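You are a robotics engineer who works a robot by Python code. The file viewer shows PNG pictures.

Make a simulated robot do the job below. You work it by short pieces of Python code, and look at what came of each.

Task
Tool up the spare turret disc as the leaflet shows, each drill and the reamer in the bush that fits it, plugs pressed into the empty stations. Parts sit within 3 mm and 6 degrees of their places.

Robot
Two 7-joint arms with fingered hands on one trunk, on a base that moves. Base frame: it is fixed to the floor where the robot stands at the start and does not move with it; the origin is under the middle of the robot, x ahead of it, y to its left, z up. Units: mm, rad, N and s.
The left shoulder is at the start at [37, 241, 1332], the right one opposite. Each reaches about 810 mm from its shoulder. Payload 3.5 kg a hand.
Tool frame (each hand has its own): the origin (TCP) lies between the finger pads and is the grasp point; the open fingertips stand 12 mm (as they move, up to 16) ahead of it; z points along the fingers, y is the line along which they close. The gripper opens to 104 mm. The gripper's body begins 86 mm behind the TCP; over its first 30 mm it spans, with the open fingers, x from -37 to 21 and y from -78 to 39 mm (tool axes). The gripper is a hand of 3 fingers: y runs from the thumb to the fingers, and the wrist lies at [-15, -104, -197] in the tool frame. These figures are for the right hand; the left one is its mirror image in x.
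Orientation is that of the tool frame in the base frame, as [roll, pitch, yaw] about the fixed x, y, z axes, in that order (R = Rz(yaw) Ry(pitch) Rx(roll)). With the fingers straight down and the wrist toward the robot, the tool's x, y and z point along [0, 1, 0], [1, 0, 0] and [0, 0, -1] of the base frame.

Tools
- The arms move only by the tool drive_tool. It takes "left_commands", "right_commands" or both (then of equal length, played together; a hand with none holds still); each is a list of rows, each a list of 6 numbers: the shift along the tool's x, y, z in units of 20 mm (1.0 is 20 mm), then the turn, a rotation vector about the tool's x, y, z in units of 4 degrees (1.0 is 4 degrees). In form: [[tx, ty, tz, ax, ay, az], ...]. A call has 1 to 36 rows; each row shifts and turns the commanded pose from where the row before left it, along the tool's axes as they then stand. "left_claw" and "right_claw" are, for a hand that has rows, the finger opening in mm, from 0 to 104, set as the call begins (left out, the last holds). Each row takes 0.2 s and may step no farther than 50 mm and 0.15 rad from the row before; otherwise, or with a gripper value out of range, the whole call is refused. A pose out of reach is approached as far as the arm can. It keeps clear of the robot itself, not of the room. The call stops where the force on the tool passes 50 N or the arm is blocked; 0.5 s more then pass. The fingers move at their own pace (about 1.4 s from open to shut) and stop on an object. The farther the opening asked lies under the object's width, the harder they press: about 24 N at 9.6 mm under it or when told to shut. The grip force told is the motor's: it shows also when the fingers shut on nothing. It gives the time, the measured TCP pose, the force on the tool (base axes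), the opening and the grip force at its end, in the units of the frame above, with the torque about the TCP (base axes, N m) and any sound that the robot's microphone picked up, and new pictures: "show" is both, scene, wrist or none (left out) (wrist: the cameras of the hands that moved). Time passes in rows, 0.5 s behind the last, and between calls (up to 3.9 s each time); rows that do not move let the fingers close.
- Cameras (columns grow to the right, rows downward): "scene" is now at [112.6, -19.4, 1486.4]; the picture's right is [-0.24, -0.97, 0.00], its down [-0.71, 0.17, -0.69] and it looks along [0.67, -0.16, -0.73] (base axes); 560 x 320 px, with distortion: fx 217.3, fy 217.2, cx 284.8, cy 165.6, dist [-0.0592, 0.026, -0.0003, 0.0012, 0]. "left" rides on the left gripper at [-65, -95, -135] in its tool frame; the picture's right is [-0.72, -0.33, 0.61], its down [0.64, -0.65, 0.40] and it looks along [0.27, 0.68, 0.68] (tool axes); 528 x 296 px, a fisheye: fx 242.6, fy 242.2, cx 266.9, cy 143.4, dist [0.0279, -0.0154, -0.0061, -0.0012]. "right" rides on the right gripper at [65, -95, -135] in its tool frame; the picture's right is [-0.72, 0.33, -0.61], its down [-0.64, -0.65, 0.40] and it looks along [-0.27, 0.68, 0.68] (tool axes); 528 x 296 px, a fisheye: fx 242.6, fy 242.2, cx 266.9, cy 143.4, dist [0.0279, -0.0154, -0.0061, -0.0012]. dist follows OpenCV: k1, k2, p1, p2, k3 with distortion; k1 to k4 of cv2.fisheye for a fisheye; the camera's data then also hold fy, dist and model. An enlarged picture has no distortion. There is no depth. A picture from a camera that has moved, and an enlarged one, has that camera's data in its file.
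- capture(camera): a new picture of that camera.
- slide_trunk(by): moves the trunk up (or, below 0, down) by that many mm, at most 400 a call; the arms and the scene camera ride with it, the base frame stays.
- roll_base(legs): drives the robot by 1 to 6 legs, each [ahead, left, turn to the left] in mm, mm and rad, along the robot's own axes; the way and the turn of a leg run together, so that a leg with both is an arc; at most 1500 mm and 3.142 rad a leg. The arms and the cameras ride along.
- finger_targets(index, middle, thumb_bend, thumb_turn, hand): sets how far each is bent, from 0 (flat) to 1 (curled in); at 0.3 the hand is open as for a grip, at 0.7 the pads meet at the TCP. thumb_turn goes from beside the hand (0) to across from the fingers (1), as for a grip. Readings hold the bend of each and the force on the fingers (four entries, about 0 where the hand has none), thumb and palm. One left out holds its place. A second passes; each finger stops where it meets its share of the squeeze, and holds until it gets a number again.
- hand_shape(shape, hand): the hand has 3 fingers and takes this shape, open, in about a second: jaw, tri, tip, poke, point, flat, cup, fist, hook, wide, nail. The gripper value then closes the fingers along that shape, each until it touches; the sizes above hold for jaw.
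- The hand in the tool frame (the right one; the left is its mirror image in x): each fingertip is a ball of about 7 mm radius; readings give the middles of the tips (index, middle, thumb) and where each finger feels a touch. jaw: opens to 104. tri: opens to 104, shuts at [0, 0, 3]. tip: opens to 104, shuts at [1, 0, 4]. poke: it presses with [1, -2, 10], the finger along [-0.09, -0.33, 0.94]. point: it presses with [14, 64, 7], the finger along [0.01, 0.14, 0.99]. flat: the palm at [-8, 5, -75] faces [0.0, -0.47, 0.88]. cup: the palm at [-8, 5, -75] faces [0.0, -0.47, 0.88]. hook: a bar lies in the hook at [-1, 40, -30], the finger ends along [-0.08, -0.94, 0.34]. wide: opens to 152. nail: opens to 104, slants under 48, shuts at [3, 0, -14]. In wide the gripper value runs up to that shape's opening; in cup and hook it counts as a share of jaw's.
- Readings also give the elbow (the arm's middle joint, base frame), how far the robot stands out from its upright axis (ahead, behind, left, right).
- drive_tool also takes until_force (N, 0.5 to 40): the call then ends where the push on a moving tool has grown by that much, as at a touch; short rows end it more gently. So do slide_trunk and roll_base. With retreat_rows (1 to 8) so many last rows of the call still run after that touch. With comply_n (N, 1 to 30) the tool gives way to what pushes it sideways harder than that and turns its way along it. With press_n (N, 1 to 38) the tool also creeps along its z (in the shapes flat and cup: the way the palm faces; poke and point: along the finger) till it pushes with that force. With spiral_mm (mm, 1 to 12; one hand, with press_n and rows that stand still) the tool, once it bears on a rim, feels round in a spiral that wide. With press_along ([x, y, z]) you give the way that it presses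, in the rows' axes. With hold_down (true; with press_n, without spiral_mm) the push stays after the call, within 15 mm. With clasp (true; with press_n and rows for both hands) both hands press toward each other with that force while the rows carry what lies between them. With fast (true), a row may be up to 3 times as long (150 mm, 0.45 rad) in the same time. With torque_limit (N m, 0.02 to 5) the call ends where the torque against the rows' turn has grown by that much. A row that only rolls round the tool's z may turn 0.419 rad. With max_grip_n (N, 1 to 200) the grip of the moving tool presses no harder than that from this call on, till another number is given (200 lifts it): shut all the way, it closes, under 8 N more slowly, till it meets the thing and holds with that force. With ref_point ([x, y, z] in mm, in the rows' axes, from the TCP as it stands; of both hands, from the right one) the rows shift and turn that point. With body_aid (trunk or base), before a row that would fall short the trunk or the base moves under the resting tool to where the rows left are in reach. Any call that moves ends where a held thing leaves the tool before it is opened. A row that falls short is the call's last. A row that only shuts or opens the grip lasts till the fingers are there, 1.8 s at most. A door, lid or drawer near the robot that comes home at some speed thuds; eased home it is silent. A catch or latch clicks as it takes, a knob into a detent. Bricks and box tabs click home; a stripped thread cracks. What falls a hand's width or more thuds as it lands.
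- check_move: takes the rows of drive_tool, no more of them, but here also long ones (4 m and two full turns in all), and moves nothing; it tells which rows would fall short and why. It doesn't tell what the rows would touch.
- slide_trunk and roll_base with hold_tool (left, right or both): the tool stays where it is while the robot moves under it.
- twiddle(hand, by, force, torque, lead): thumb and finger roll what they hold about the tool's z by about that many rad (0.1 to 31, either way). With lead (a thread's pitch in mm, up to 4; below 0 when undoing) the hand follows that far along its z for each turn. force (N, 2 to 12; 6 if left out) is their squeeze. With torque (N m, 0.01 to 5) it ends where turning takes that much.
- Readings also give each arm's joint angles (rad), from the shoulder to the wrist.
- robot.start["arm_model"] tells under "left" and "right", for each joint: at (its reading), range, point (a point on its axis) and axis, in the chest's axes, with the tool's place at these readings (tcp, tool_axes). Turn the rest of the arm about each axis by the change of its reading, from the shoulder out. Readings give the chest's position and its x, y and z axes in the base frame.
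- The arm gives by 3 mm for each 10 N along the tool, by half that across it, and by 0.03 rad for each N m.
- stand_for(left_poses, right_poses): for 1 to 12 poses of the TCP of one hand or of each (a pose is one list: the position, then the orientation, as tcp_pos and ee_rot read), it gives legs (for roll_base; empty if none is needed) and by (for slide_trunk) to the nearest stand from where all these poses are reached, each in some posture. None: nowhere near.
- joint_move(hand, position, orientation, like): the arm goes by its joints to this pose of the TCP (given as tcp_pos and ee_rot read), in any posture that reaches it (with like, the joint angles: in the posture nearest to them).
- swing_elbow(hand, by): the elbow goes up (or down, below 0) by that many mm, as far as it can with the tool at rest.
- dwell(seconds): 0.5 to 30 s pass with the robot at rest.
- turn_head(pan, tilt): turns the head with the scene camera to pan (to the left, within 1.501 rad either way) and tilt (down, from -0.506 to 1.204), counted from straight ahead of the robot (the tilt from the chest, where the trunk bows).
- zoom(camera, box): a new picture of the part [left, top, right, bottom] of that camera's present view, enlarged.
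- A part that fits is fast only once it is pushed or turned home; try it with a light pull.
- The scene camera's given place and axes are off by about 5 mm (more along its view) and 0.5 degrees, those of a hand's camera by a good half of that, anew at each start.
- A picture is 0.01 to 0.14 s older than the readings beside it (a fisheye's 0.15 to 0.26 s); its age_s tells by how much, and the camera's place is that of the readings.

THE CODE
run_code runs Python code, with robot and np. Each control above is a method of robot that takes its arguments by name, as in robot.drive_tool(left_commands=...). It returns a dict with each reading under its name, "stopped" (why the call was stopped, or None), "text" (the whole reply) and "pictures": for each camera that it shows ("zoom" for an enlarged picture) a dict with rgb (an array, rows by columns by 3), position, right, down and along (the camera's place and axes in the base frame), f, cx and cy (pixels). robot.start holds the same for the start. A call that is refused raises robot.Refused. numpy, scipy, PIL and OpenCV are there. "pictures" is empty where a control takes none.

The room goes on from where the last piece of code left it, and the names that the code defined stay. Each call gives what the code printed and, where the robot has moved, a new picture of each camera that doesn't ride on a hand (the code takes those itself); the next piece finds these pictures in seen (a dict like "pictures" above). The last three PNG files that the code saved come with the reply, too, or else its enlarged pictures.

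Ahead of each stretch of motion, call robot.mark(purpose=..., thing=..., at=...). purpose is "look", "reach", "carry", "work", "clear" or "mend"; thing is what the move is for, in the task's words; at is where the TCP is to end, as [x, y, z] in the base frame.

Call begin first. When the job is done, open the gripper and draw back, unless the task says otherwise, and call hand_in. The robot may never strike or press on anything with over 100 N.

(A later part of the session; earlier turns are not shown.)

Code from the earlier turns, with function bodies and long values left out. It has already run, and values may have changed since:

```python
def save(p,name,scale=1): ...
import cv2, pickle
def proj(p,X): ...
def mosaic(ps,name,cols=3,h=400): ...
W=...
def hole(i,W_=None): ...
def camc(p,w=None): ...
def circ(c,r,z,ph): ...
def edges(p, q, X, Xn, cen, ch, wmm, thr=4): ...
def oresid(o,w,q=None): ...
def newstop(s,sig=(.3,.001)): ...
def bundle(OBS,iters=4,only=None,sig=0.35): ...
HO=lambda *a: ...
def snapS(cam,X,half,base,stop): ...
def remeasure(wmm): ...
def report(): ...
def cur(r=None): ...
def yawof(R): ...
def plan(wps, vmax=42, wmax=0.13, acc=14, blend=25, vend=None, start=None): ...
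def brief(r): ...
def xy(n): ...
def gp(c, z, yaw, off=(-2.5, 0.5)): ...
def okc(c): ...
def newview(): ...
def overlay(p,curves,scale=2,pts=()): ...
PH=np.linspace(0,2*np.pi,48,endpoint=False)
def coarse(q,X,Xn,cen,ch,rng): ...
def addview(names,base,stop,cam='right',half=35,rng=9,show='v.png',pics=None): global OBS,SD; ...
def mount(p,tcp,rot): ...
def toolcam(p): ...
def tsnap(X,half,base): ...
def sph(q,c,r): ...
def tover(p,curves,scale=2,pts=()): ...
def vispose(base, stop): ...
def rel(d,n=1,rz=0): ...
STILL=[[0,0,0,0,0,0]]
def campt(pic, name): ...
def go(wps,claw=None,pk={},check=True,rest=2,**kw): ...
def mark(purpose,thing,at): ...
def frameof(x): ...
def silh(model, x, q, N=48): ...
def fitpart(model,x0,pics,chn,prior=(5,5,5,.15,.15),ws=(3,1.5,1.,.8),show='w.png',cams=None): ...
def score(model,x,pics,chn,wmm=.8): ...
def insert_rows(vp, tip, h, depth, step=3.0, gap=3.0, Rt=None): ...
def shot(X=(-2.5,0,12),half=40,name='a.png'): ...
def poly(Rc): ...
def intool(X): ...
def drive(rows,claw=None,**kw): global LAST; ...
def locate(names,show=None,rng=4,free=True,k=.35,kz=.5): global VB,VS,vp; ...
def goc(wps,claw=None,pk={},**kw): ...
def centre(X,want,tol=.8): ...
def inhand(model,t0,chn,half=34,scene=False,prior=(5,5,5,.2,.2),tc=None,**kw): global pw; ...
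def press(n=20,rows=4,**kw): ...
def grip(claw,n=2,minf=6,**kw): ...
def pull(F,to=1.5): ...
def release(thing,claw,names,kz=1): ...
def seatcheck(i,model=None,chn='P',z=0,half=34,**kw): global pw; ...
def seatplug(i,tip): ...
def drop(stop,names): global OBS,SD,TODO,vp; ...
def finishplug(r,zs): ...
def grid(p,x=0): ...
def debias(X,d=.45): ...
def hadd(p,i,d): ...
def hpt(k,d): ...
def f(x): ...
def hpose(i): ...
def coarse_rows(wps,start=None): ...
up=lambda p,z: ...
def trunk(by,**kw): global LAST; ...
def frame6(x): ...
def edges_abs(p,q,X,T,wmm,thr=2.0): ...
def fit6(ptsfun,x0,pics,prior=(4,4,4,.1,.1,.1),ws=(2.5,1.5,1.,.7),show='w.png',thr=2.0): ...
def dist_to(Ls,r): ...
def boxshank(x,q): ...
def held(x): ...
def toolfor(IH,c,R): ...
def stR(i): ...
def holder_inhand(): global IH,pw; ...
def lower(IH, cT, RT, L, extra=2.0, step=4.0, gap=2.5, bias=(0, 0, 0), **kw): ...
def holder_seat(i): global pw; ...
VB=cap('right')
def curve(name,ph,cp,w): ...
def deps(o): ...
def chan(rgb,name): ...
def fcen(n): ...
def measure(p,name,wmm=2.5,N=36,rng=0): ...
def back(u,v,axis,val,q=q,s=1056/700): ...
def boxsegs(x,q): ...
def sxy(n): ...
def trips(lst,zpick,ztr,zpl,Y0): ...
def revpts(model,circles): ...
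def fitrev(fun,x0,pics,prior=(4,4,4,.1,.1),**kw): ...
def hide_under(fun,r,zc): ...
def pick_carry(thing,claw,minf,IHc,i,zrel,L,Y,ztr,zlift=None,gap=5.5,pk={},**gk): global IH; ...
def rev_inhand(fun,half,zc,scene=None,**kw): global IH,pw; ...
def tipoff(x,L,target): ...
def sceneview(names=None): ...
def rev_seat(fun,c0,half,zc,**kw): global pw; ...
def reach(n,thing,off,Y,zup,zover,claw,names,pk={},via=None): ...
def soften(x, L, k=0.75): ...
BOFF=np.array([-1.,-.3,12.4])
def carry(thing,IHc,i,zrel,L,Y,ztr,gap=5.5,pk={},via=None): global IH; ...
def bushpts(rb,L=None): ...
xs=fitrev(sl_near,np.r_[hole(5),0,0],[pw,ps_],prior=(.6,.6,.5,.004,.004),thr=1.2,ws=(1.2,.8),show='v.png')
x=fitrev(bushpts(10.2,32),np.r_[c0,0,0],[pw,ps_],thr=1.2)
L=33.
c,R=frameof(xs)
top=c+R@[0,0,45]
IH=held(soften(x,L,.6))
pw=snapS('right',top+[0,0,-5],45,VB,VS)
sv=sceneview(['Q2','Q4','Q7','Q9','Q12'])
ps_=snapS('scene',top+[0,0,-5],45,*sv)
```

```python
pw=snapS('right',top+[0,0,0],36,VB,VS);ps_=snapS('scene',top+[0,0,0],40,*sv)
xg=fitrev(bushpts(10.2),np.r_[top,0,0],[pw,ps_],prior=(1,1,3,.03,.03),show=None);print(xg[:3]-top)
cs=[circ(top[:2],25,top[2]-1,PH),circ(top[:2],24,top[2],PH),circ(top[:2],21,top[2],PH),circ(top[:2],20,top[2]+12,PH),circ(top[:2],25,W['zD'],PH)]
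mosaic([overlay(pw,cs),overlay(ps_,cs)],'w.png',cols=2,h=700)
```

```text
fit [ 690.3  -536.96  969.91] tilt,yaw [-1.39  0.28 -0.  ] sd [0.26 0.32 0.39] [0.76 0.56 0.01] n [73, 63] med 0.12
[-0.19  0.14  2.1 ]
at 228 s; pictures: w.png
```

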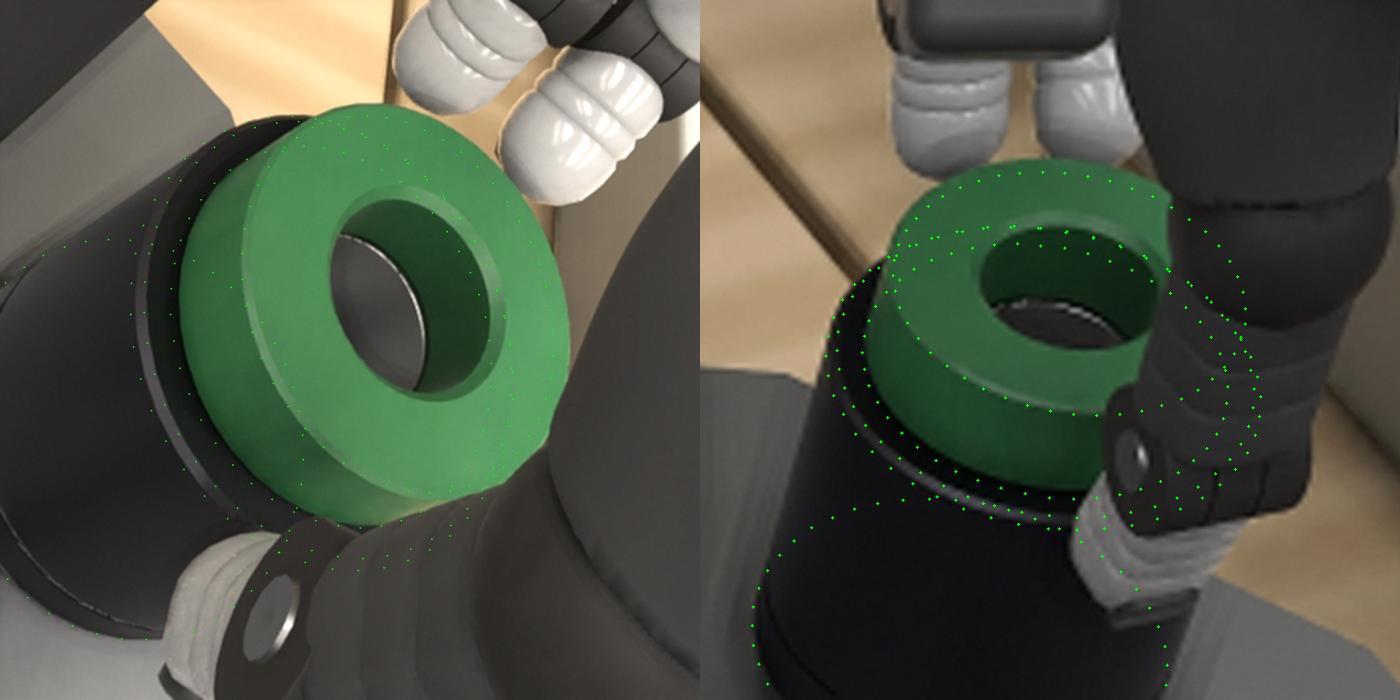

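```python
print({k:np.round(v,2) for k,v in W.items() if not k.startswith(('r','s')) or len(k)<3 or k in('rB',)})
svT=sceneview(['Bb','By','Bw','Q9','Q12'])
ims=[]
for n in ['Bb','Bw']:
    c0=np.r_[sxy(n)[:2],W['zT']];p=snapS('scene',c0,36,*svT)
    xx=fitrev(bushpts(0),np.r_[c0,0,0],[p],prior=(.3,.3,3,.003,.003),show=None);print(n,xx[:3]-c0)
    ims.append(overlay(p,[circ(c0[:2],21,c0[2],PH),circ(c0[:2],20,c0[2]+12,PH)]))
mosaic(ims,'a.png',cols=2,h=500)
fs=revpts([],[]) if False else None
def sltop(x,q):
    c,R=frameof(x[:5]);cp=R.T@(q['position']-c);a=np.arctan2(cp[1],cp[0]);out=[]
    for r,z,a0,a1 in [(25,-1,-80,20),(24,0,-80,20)]:
        ph=a+np.radians(np.arange(a0,a1+.1,5.));out.append(np.c_[circ([0,0],r,z,ph),-np.sin(ph),np.cos(ph),0*ph])
    return np.concatenate(out)
xx=fitrev(sltop,np.r_[top+[0,0,.5],0,0],[pw,ps_],prior=(.5,.5,3,.003,.003),ws=(.8,.6,.5));print(xx[:3]-top)
```

```text
{'dx': np.float64(641.44), 'dy': np.float64(-427.1), 'zD': np.float64(922.73), 'RD': np.float64(120.09), 'a0': np.float64(3.03), 'rh': np.float64(15.32), 'zT': np.float64(887.18), 'rP': np.float64(19.83), 'hP': np.float64(2.54), 'rB': np.float64(20.88), 'hB': np.float64(12.05), 'rS': np.float64(24.88), 'hS': np.float64(44.53), 'Bbx': np.float64(594.87), 'Bby': np.float64(-28.61), 'Bgx': np.float64(579.39), 'Bgy': np.float64(-171.69), 'Bwx': np.float64(587.1), 'Bwy': np.float64(-100.19), 'Byx': np.float64(602.66), 'Byy': np.float64(42.85), 'P1x': np.float64(535.01), 'P1y': np.float64(50.15), 'P2x': np.float64(527.21), 'P2y': np.float64(-21.37), 'P3x': np.float64(519.5), 'P3y': np.float64(-92.86), 'P4x': np.float64(511.72), 'P4y': np.float64(-164.41), 'P5x': np.float64(763.58), 'P5y': np.float64(25.41), 'S1x': np.float64(677.92), 'S1y': np.float64(34.64), 'S2x': np.float64(670.25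), 'S2y': np.float64(-36.83), 'S3x': np.float64(662.54), 'S3y': np.float64(-108.35), 'S4x': np.float64(654.86), 'S4y': np.float64(-180.0), 'S_0': np.float64(7.23), 'S_1': np.float64(1.03), 'S_2': np.float64(1.32), 'S_3': np.float64(0.0), 'S_4': np.float64(0.01), 'S_5': np.float64(-0.0), 'S_f': np.float64(-0.0), 'R_0': np.float64(0.21), 'R_1': np.float64(-0.08), 'R_2': np.float64(-1.17), 'R_3': np.float64(0.0), 'R_4': np.float64(0.0), 'R_5': np.float64(0.0), 'R_f': np.float64(0.0), 'L_0': np.float64(1.65), 'L_1': np.float64(-0.4), 'L_2': np.float64(2.81), 'L_3': np.float64(-0.01), 'L_4': np.float64(0.0), 'L_5': np.float64(0.0), 'L_f': np.float64(-0.0), 'l0_0': np.float64(0.31), 'l0_1': np.float64(0.42), 'l0_2': np.float64(0.66), 'l0_3': np.float64(-0.0), 'l0_4': np.float64(-0.0), 'l0_5': np.float64(0.0), 'l1_0': np.float64(-0.12), 'l1_1': np.float64(-0.28), 'l1_2': np.float64(-0.32), 'l1_3': np.float64(0.0), 'l1_4': np.float64(0.0), 'l1_5': np.float64(-0.0), 'ch': np.float64(1.22), 'chS': np.float64(0.88), 'cd': np.float64(1.79), 'l28_0': np.float64(0.21), 'l28_1': np.float64(-0.35), 'l28_2': np.float64(-0.08), 'l28_3': np.float64(0.0), 'l28_4': np.float64(0.0), 'l28_5': np.float64(0.0), 'zQ': np.float64(0.46)}
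{'Bb': (34, 0.04), 'By': (36, 0.08), 'Bw': (35, 0.05), 'Q9': (23, 0.06), 'Q12': (29, 0.07)}
fit [592.97 -28.66 890.6 ] tilt,yaw [ 0.   -0.03  0.  ] sd [0.94 0.09 1.97] [0.17 0.21 0.01] n [57] med 0.1
Bb [-1.89 -0.06  3.42]
fit [ 587.09 -100.2   887.44] tilt,yaw [ 0. -0.  0.] sd [0.26 0.08 0.56] [0.17 0.17 0.01] n [58] med 0.03
Bw [-0.   -0.01  0.26]
fit [ 690.58 -537.18  968.29] tilt,yaw [ 0.    0.01 -0.  ] sd [0.23 0.22 0.33] [0.17 0.17 0.01] n [37, 37] med 0.07
[ 0.09 -0.08  0.49]
at 228 s; pictures: a.png, w.png
```

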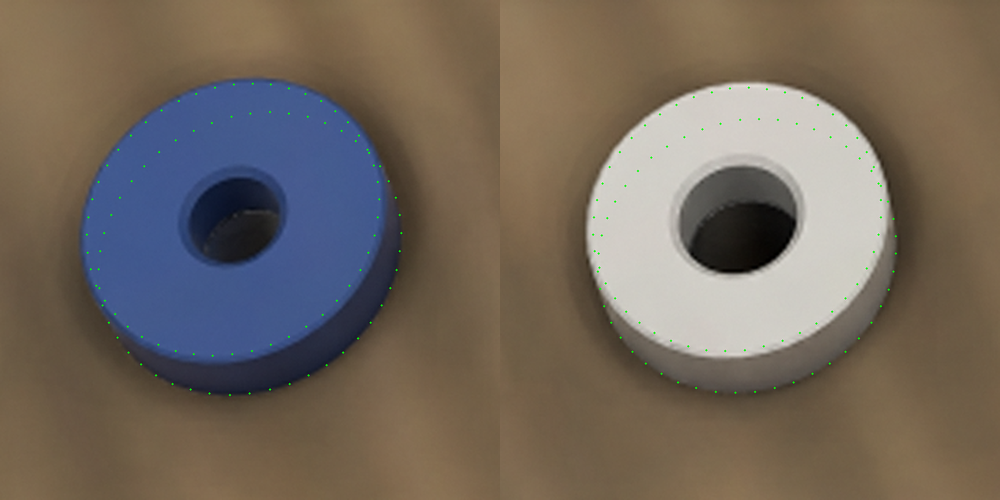

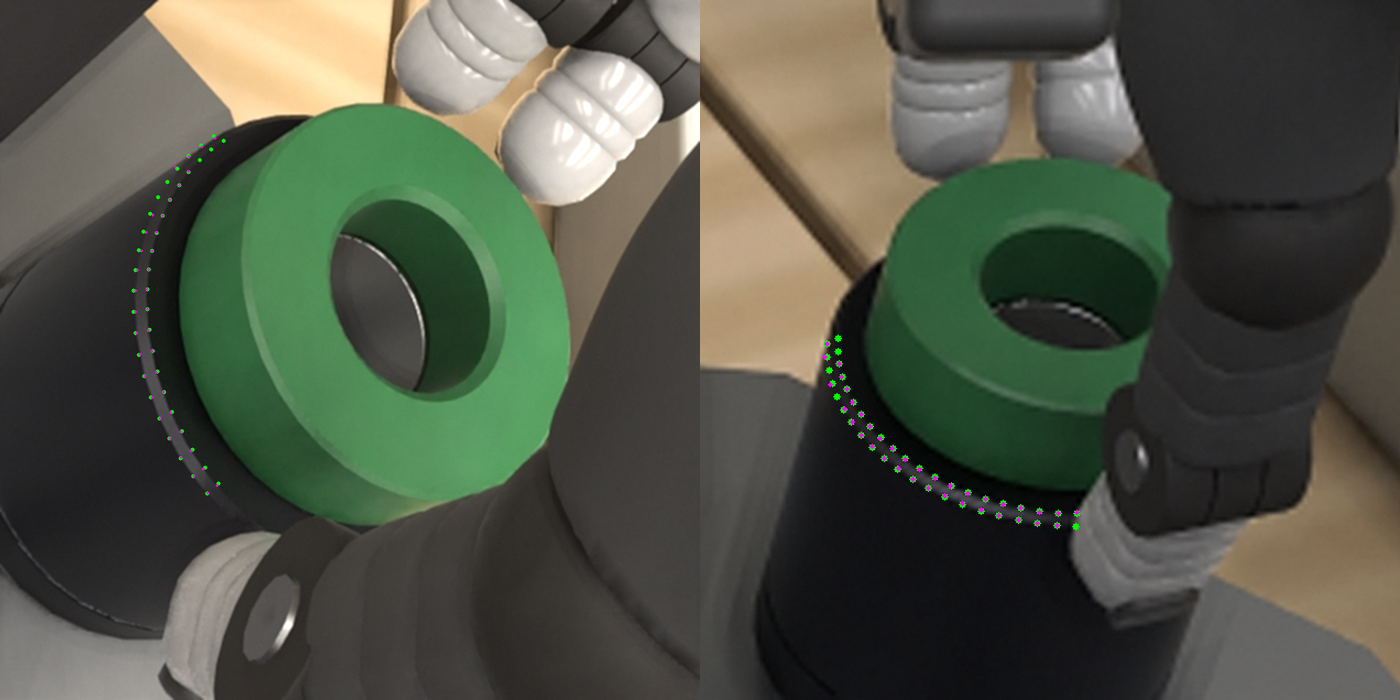

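```python
p=robot.zoom(camera='scene',box=[185,35,250,90])['pictures']['zoom'];a=p['rgb']
b=robot.zoom(camera='scene',box=[200,75,270,125])['pictures']['zoom']['rgb']
c=robot.zoom(camera='scene',box=[220,35,300,85])['pictures']['zoom']['rgb']
mosaic([b],'a.png',cols=1,h=800);mosaic([c],'b.png',cols=1,h=800)
p=snapS('right',top+[-18,8,0],12,VB,VS);save(p,'c.png',1.5)
```

```text
at 228 s; pictures: a.png, b.png, c.png
```

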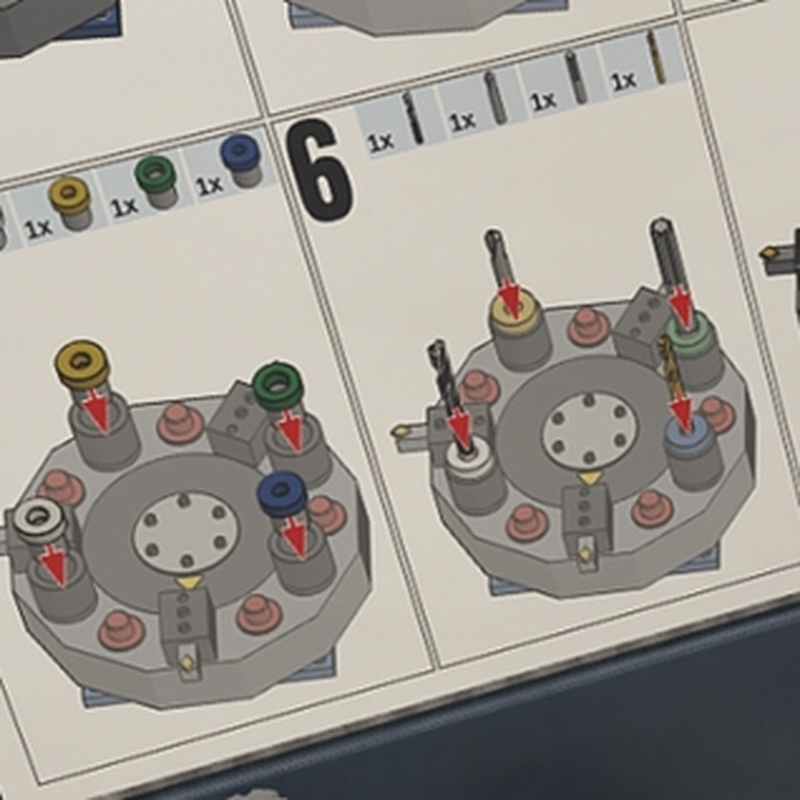

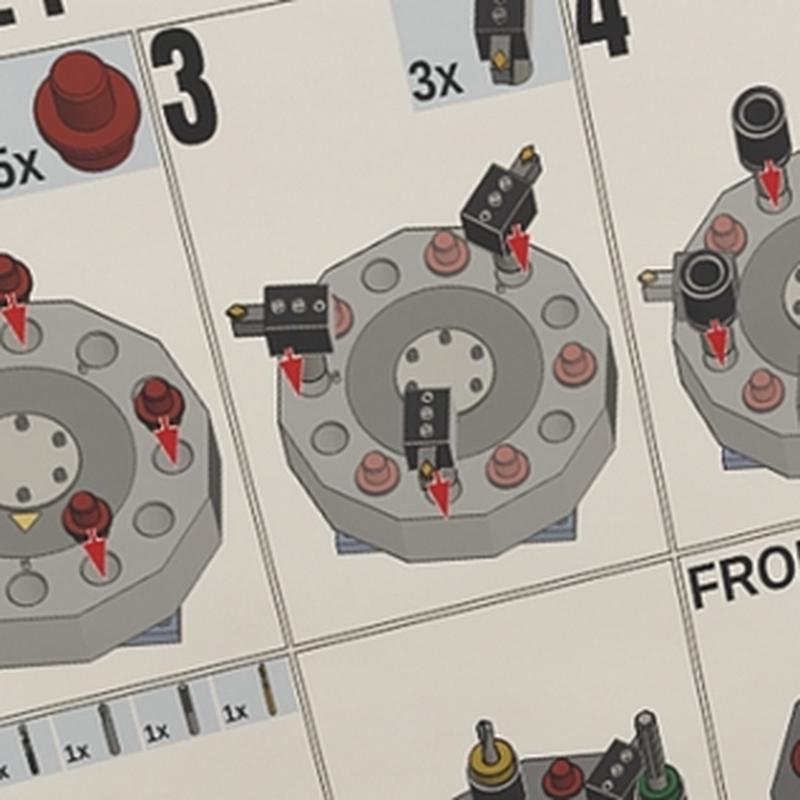

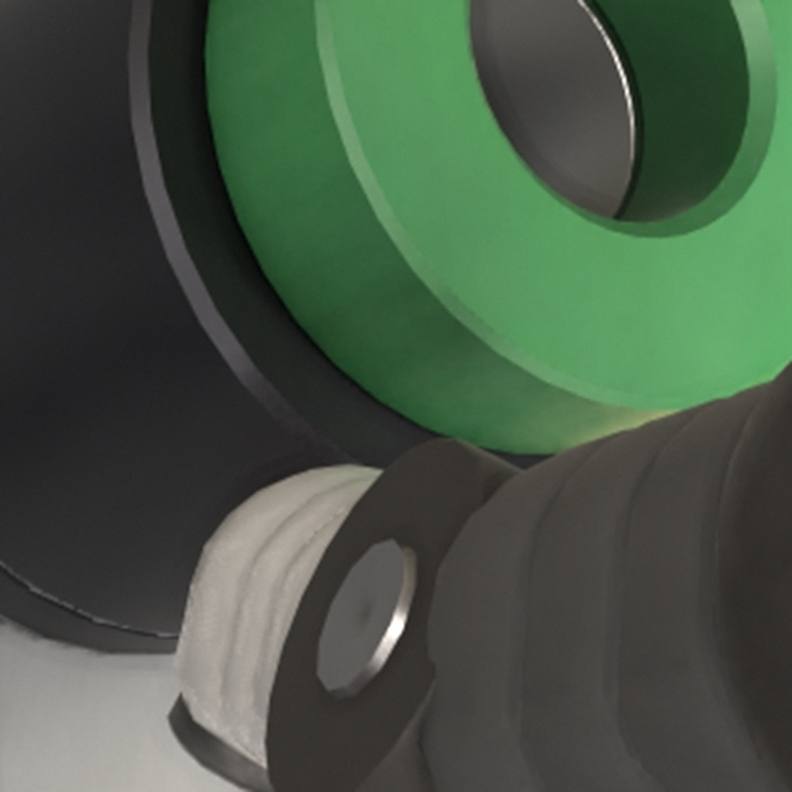

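```python
def arcs(L_):
    def fun(x,q):
        c,R=frameof(x[:5]);cp=R.T@(q['position']-c);a=np.arctan2(cp[1],cp[0]);out=[]
        for r,z,a0,a1 in L_:
            ph=a+np.radians(np.arange(a0,a1+.1,5.));out.append(np.c_[circ([0,0],r,z,ph),-np.sin(ph),np.cos(ph),0*ph])
        return np.concatenate(out)
    return fun
t2=np.array([690.58,-537.18,968.29])
for nm,A in dict(bottom=[(21,0,-75,15)],topch=[(21,11.2,-70,15),(20.2,12,-70,15)],far=[(20.2,12,-200,-110)],bore=[(11.1,12,-180,180)]).items():
    for pp in ([pw],[ps_]):
        xx=fitrev(arcs(A),np.r_[t2+[0,0,1.3],0,0],pp,prior=(.05,.05,3,.001,.001),ws=(.9,.6,.5),show=None);print('   ',nm,xx[:3]-t2)
```

```text
fit [ 690.57 -537.19  969.38] tilt,yaw [ 0. -0. -0.] sd [0.07 0.06 0.2 ] [0.06 0.06 0.01] n [19] med 0.05
    bottom [-0.01 -0.01  1.09]
fit [ 690.58 -537.18  969.07] tilt,yaw [ 0. -0.  0.] sd [0.05 0.05 0.13] [0.06 0.06 0.01] n [19] med 0.02
    bottom [-0.   -0.    0.78]
fit [ 690.58 -537.18  969.82] tilt,yaw [ 0. -0. -0.] sd [0.05 0.05 0.21] [0.06 0.06 0.01] n [29] med 0.15
    topch [-0.   -0.    1.53]
fit [ 690.58 -537.18  969.58] tilt,yaw [ 0. -0.  0.] sd [0.05 0.05 0.11] [0.06 0.06 0.01] n [24] med 0.03
    topch [-0.   -0.    1.29]
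fit [ 690.58 -537.18  970.  ] tilt,yaw [-0.  0.  0.] sd [0.05 0.05 0.14] [0.06 0.06 0.01] n [19] med 0.04
    far [0.   0.   1.71]
fit [ 690.58 -537.18  969.63] tilt,yaw [ 0.  0. -0.] sd [0.05 0.05 0.15] [0.06 0.06 0.01] n [19] med 0.08
    far [0.   0.   1.34]
fit [ 689.94 -537.18  970.25] tilt,yaw [-0.01 -0.01  0.  ] sd [0.1  0.05 0.17] [0.07 0.06 0.01] n [60] med 0.13
    bore [-0.64  0.    1.96]
fit [ 690.58 -537.18  969.74] tilt,yaw [-0.01 -0.01 -0.  ] sd [0.05 0.05 0.12] [0.06 0.06 0.01] n [53] med 0.11
    bore [0.   0.   1.45]
at 228 s; pictures: none, as the robot has not moved
```

```python
print(BOFF)
reach('Bb','blue bush',np.array(BOFF)+[0,0,1.5],0,1015,985,54,['Bb','By','Bw'])
print(intool(np.r_[sxy('Bb')[:2],W['zT']]))
```

```text
[-1.  -0.3 12.4]
20 rows
t 232.2 stop: None | tcp [594.8 -27.2 900.5] yaw 0.13 tilt [ 0.09 -0.23] F [0.0, 0.8, -0.1] T [-0.01, 0.01, -0.02] gap 53.0 grip 0.1 
   ff [0.0, 0.1, 0.0, 0.0, 0.1, 0.1] tips [[6.3, 34.0, 3.6], [-10.9, 34.6, 3.9], [-0.7, -34.7, 3.1]] q [-0.045, 0.218, -0.576, 1.829, -0.389, -1.274, 0.993] chest 1403.9
   >> right joints allow a turn about the tool's z of: [0.524, -4.363]
{'Bb': (25, 0.02), 'By': (36, 0.09), 'Bw': (21, 0.05)}
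vis [594.99 -27.37 901.94] yaw 0.06 [ 0.25 -0.12] read [594.8 -27.2 900.5] vis-cmd [-0.18  0.24  0.85] [-0.12 -0.25  0.06]
[-1.22 -0.21 14.79]
at 232 s; pictures: scene, 708_zoom.png, 709_zoom.png, 710_zoom.png
```

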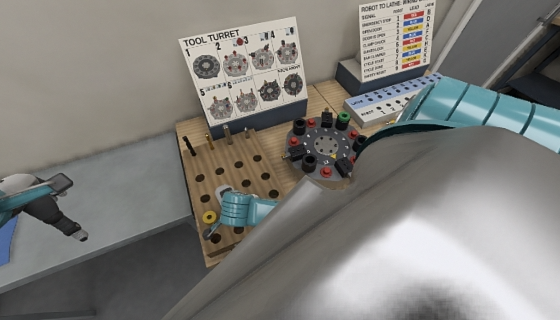

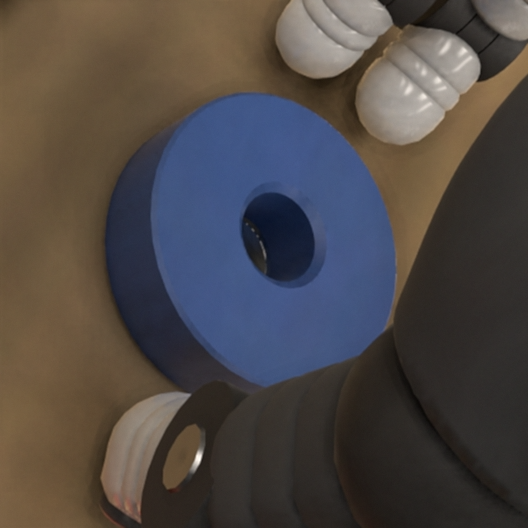

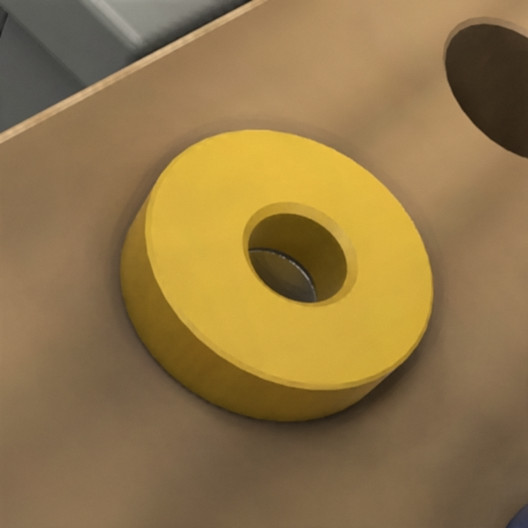

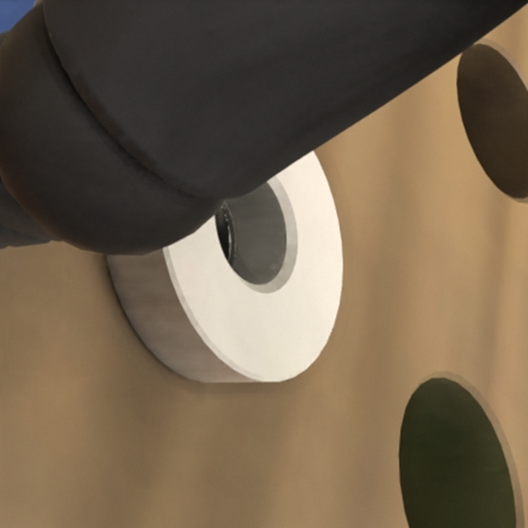

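```python
def borefit(c0,pics,z):
    # radius of the bore's lower chamfer edge
    best=[]
    for p in pics:
        q=camc(p);a=np.arctan2(*(q['position']-c0)[1::-1]);g=cv2.GaussianBlur(p['rgb'].astype(np.float32),(0,0),1.)
        sc=[];rs=np.arange(3.5,12,.05)
        for r in rs:
            ph=a+np.radians(np.r_[np.arange(60,120,4),np.arange(240,300,4)])
            u1=proj(q,circ(c0[:2],r-.15,z,ph)).astype(np.float32);u2=proj(q,circ(c0[:2],r+.15,z,ph)).astype(np.float32)
            sc.append(np.abs(cv2.remap(g,u1[None,:,0],u1[None,:,1],1)-cv2.remap(g,u2[None,:,0],u2[None,:,1],1)).mean())
        best.append(rs[np.argmax(sc)])
    return best
for n in ['Bb','By','Bw']:
    c0=np.r_[sxy(n)[:2],W['zT']];print(n,borefit(c0,[snapS('right',c0+[0,0,12],14,VB,VS)],W['zT']+11.3))
save(VB,'a.png',2)
```

```text
Bb [np.float64(6.24999999999999)]
By [np.float64(7.249999999999987)]
Bw [np.float64(8.149999999999984)]
at 232 s; pictures: a.png
```

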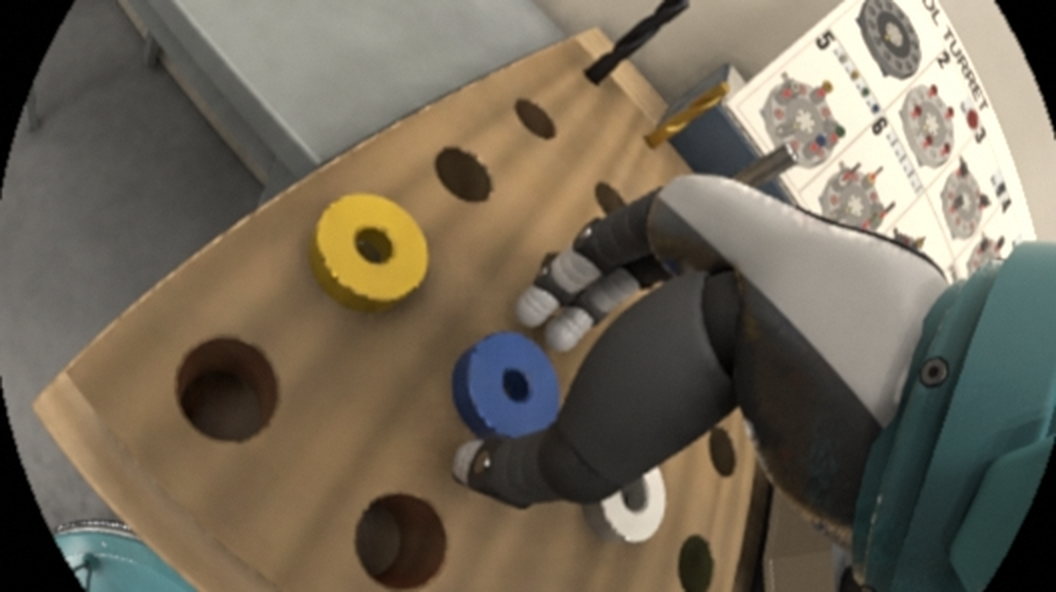

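```python
TP={'black':[],'gold':[],'reamer':[],'centre':[]}
T0={'black':(875,13,987),'gold':(868,-58,965),'reamer':(860,-130,976),'centre':(852,-202,941)}
def tooltake(cam,base,stop,names):
    for n in names:
        x_,y_,z_=T0[n];TP[n].append(snapS(cam,np.array([x_,y_,(z_+W['zT'])/2]),(z_-W['zT'])/2+14,base,stop))
tooltake('right',VB,VS,['black','gold'])
drive(rel([0,0,2.5],1)+STILL)
ok=grip(22,n=3,minf=8);print(ok)
mosaic([TP['black'][0]['rgb'],TP['gold'][0]['rgb']],'a.png',cols=2,h=528)
```

```text
t 232.8 stop: None | tcp [595.3 -27.2 899.3] yaw 0.13 tilt [ 0.09 -0.23] F [0.2, 0.0, 0.0] T [0.03, -0.03, 0.0] gap 53.0 grip 0.1 
   ff [0.0, 0.0, 0.1, 0.1, 0.1, 0.0] tips [[6.3, 34.0, 3.6], [-10.9, 34.6, 3.9], [-0.7, -34.7, 3.1]] q [-0.045, 0.218, -0.574, 1.82, -0.389, -1.265, 0.997] chest 1403.8
   >> right joints allow a turn about the tool's z of: [0.524, -4.363]
t 234.2 stop: None | tcp [595.2 -27.4 899.2] yaw 0.13 tilt [ 0.09 -0.23] F [-1.6, -0.4, -0.7] T [0.05, -0.01, 0.04] gap 31.9 grip 23.3 
   ff [15.1, 6.7, 0.0, 0.1, 22.8, 0.0] tips [[5.3, 23.3, 3.4], [-11.4, 23.1, 2.6], [-0.1, -25.0, 2.7]] q [-0.045, 0.218, -0.574, 1.82, -0.389, -1.265, 0.997] chest 1403.8
   >> right joints allow a turn about the tool's z of: [0.524, -4.363]
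touch [[6.0, 21.0, 4.3], [-10.0, 19.2, 2.3], [1.2, -19.7, 3.1]]
True
at 234 s; pictures: scene, a.png
```

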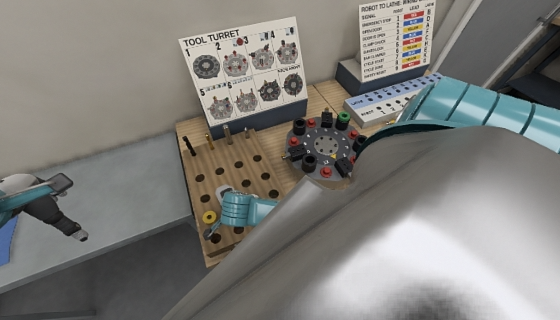

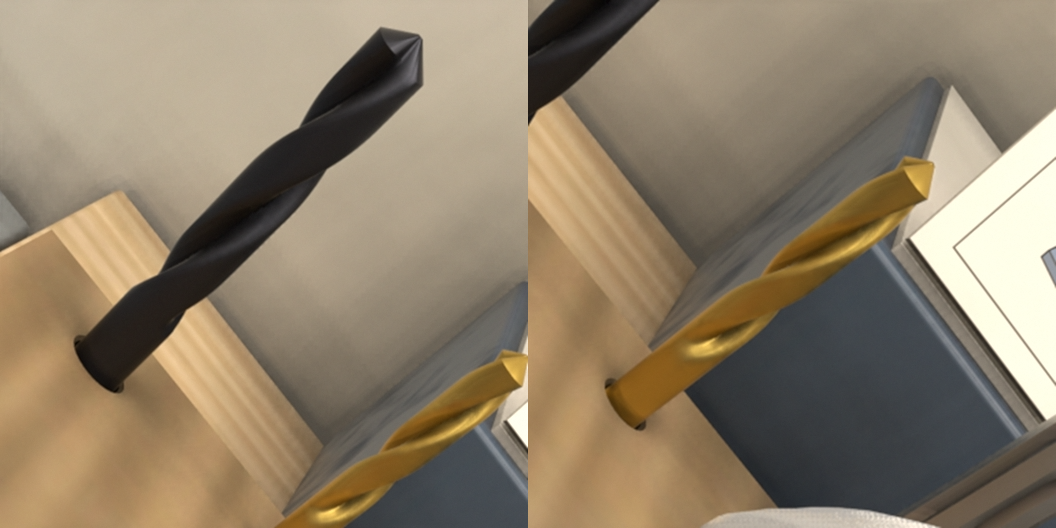

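```python
carry('blue bush',(-.7,.8,13),3,45.5,33,-25,1046)
locate(['Q2','Q4','ring'])
sv=sceneview(['Q2','Q4','Q7','Q9','Q12'])
x=rev_inhand(bushpts(6.2,33),42,-10,scene=sv)
```

```text
24 rows
t 239.1 stop: None | tcp [ 569.9 -523.2 1019.2] yaw -25.14 tilt [-0.21 -0.09] F [0.5, 0.8, -3.5] T [-0.03, -0.01, -0.03] gap 31.2 grip 22.3 
   ff [14.3, 6.0, 0.1, 0.1, 20.3, 0.1] tips [[7.1, 23.9, 3.9], [-10.6, 23.0, 4.1], [0.2, -24.7, 3.9]] q [-0.808, 0.536, 0.899, 1.96, 0.686, -1.009, 0.382] chest 1403.1
   >> right joints allow a turn about the tool's z of: [4.014, -3.316]
{'Q2': (36, 0.06), 'Q4': (15, 0.05), 'ring': (78, 0.05)}
vis [ 569.6  -523.75 1019.61] yaw -25.13 [-0.1  -0.17] read [ 569.9 -523.2 1019.2] vis-cmd [-0.58 -0.65 -0.13] [-0.17  0.1  -0.13]
{'Q2': (15, 0.08), 'Q4': (21, 0.03), 'Q7': (25, 0.05), 'Q9': (23, 0.06), 'Q12': (29, 0.06)}
fit [ 570.47 -523.99 1007.67] tilt,yaw [0.47 0.3  0.  ] sd [0.19 0.29 0.39] [0.25 0.24 0.01] n [78, 81] med 0.09
in tool [ 0.19  0.9  11.94]
at 239 s; pictures: scene, w.png
```

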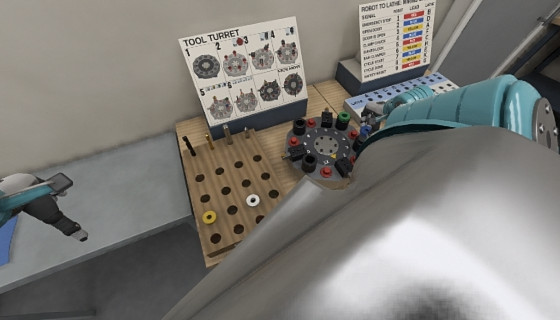

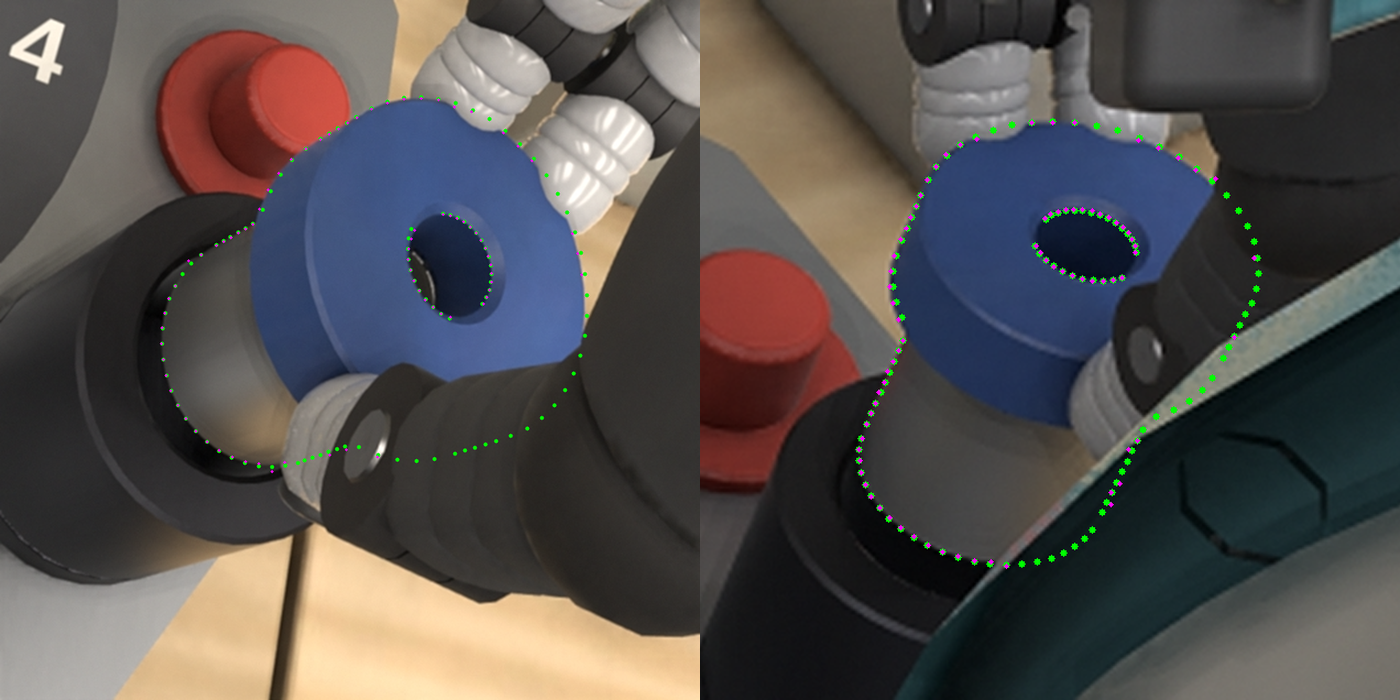

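```python
def sleevetop(i,scene=True):
    c0=np.r_[hole(i)[:2],W['zD']+45.55];pics=[snapS('right',c0,32,VB,VS)]+([snapS('scene',c0,36,*sv)] if scene else [])
    xx=fitrev(arcs([(25,-1,-75,25),(24,0,-75,25),(17.3,0,-70,25)]),np.r_[c0,0,0],pics,prior=(.7,.7,.3,.003,.003),ws=(1.,.7,.5),show='s.png');print('sleeve top',xx[:3]-c0);return xx[:3]
top=sleevetop(3);tipoff(x,33,top)
```

```text
fit [ 570.52 -524.2   969.64] tilt,yaw [-2.52 -0.   -0.  ] sd [0.16 0.21 0.63] [1.58 0.17 0.01] n [44, 47] med 0.1
sleeve top [-0.09 -0.14  1.36]
tip offset [ 0.22 -0.48 -5.02] tilt [0.47 0.3 ]
at 239 s; pictures: s.png
```

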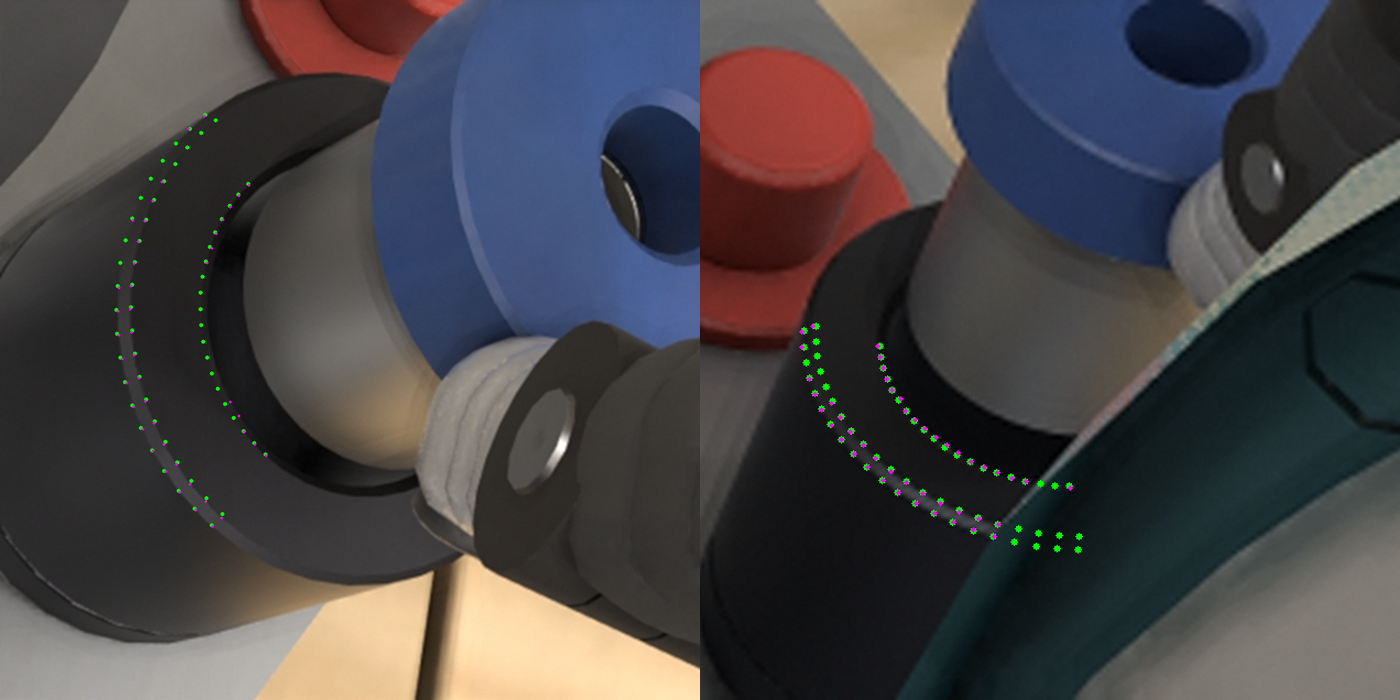

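```python
top[2]=W['zD']+45.55;IH=held(soften(x,33,.6))
r,zs=lower(IH,top,np.eye(3),33,extra=5,gap=2.5,until_force=7)
if abs(cur()[0][2]-zs)<2.5:
    release('blue bush',54,['Q2','Q4','ring']);sv=sceneview(['Q2','Q4','Q7','Q9','Q12'])
    pw=snapS('right',top+[0,0,4],34,VB,VS);ps_=snapS('scene',top+[0,0,4],38,*sv)
    xb=fitrev(bushpts(6.2),np.r_[top+[0,0,1],0,0],[pw,ps_],prior=(1,1,3,.03,.03));print(xb[:3]-top)
```

```text
t 242.7 stop: stopped in row 14 (right hand): the force on the tool changed by as much as was asked; the commanded pose now lies on the row's line, as far along as the tool got | tcp [ 569.5 -524.5  980.2] yaw -25.08 tilt [ 0.27 -0.44] F [-0.7, -0.7, -0.2] T [-0.03, 0.0, 0.0] gap 31.4 grip 23.4 
   ff [16.0, 6.3, 0.0, 0.1, 21.9, 0.0] tips [[5.3, 23.8, 3.8], [-10.1, 22.5, 3.0], [1.9, -25.4, 3.2]] q [-0.756, 0.503, 0.813, 1.868, 0.627, -0.909, 0.354] chest 1403.1
   >> right joints allow a turn about the tool's z of: [3.84, -3.142]
   >> stopped in row 14 (right hand): the force on the tool changed by as much as was asked; the commanded pose now lies on the row's line, as far along as the tool got
above seat -0.0274524462216732
t 244.2 stop: None | tcp [ 570.1 -523.4  979.7] yaw -25.08 tilt [ 0.22 -0.42] F [-0.5, 0.4, -0.3] T [-0.03, -0.02, 0.01] gap 53.6 grip 0.1 
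   ff [0.0, 0.0, 0.0, 0.1, 0.0, 0.0] tips [[6.5, 34.1, 4.0], [-11.2, 35.0, 4.2], [0.2, -34.9, 3.6]] q [-0.754, 0.503, 0.812, 1.864, 0.625, -0.908, 0.354] chest 1403.1
   >> right joints allow a turn about the tool's z of: [3.84, -3.142]
{'Q2': (36, 0.08), 'Q4': (15, 0.05), 'ring': (70, 0.06)}
vis [ 570.36 -523.92  980.4 ] yaw -25.12 [ 0.33 -0.37] read [ 570.1 -523.4  979.7] vis-cmd [ 0.25 -0.44  1.27] [-0.06 -0.16 -0.1 ]
{'Q2': (15, 0.06), 'Q4': (20, 0.03), 'Q7': (25, 0.05), 'Q9': (23, 0.06), 'Q12': (29, 0.06)}
fit [ 570.61 -523.27  970.43] tilt,yaw [-0.21  1.15 -0.  ] sd [0.39 0.49 0.64] [0.75 0.74 0.01] n [64, 55] med 0.13
[0.09 0.93 2.14]
at 244 s; pictures: scene, w.png
```

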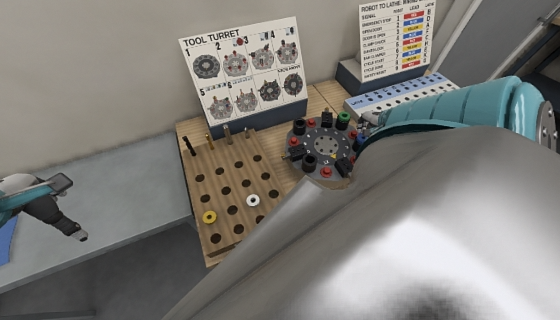

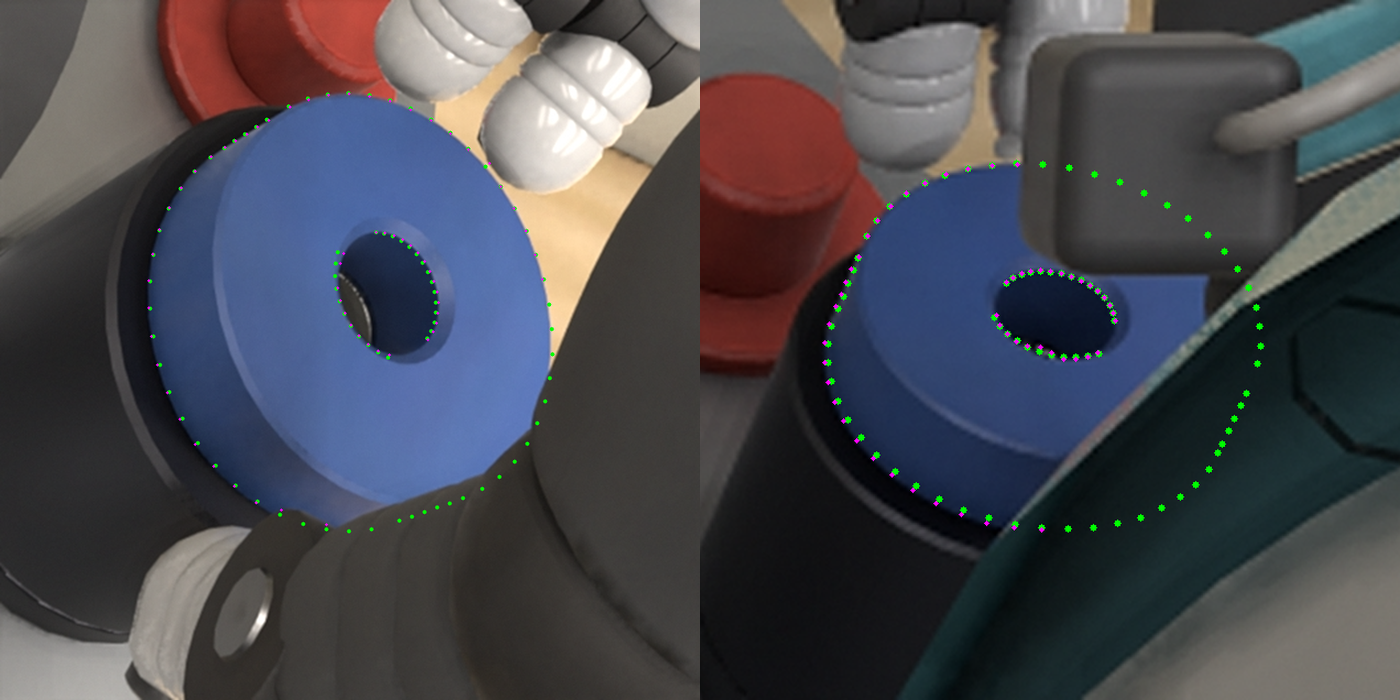

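```python
reach('By','yellow bush',np.array(BOFF)+[0,0,.3],0,1015,985,54,['By'])
print(intool(np.r_[sxy('By')[:2],W['zT']]));save(VB,'a.png',2)
```

```text
21 rows
t 248.7 stop: None | tcp [601.4  43.3 900.5] yaw 0.01 tilt [-0.21  0.23] F [-0.2, -0.5, -0.2] T [0.0, 0.01, -0.01] gap 53.6 grip 0.1 
   ff [0.1, 0.0, 0.0, 0.0, 0.0, 0.0] tips [[6.5, 34.1, 4.0], [-11.2, 35.0, 4.2], [0.2, -34.9, 3.6]] q [0.188, 0.166, -0.813, 1.637, -0.356, -1.367, 1.187] chest 1403.3
   >> right joints allow a turn about the tool's z of: [0.524, -3.316]
{'By': (26, 0.03)}
vis [602.1   43.28 900.91] yaw 0.08 [-0.11  0.24] read [601.4  43.3 900.5] vis-cmd [-0.82 -0.56  1.06] [0.24 0.11 0.08]
[-0.51  0.58 13.74]
at 249 s; pictures: scene, a.png
```

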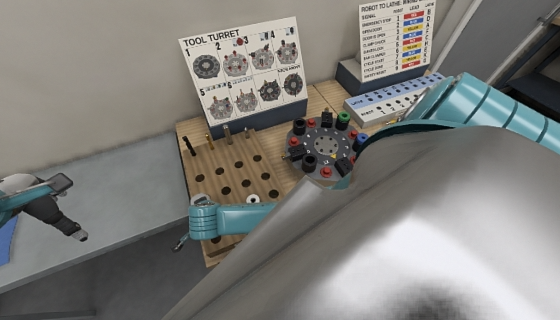

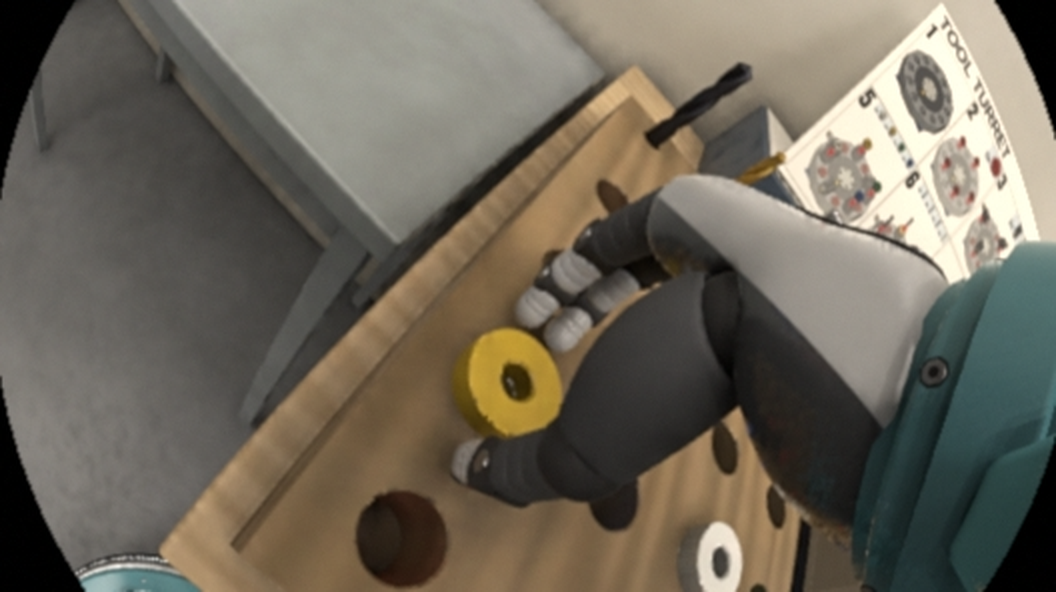

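```python
tooltake('right',VB,VS,['black'])
r=drive(rel([0,0,1.4],1)+STILL*3,claw=22);print(r['right_touch']);ff=r['right_finger forces']
ok=r['right_grip_force']>15 and ff[4]>10 and ff[0]+ff[1]>10 and min(ff[:2])>2;print(ok)
```

```text
t 250.4 stop: None | tcp [602.1  44.  900.6] yaw 0.01 tilt [-0.21  0.23] F [-0.1, 0.1, 0.2] T [0.03, -0.05, 0.02] gap 33.2 grip 23.6 
   ff [15.0, 6.1, 0.0, 0.1, 21.1, 0.0] tips [[5.7, 24.1, 4.3], [-10.5, 23.4, 3.1], [0.1, -23.8, 2.6]] q [0.188, 0.166, -0.813, 1.634, -0.356, -1.361, 1.189] chest 1403.3
   >> right joints allow a turn about the tool's z of: [0.524, -3.142]
[[5.4, 21.6, 4.2], [-8.6, 19.3, 2.7], [0.9, -19.9, 2.9]]
True
at 250 s; pictures: scene, 757_zoom.png
```

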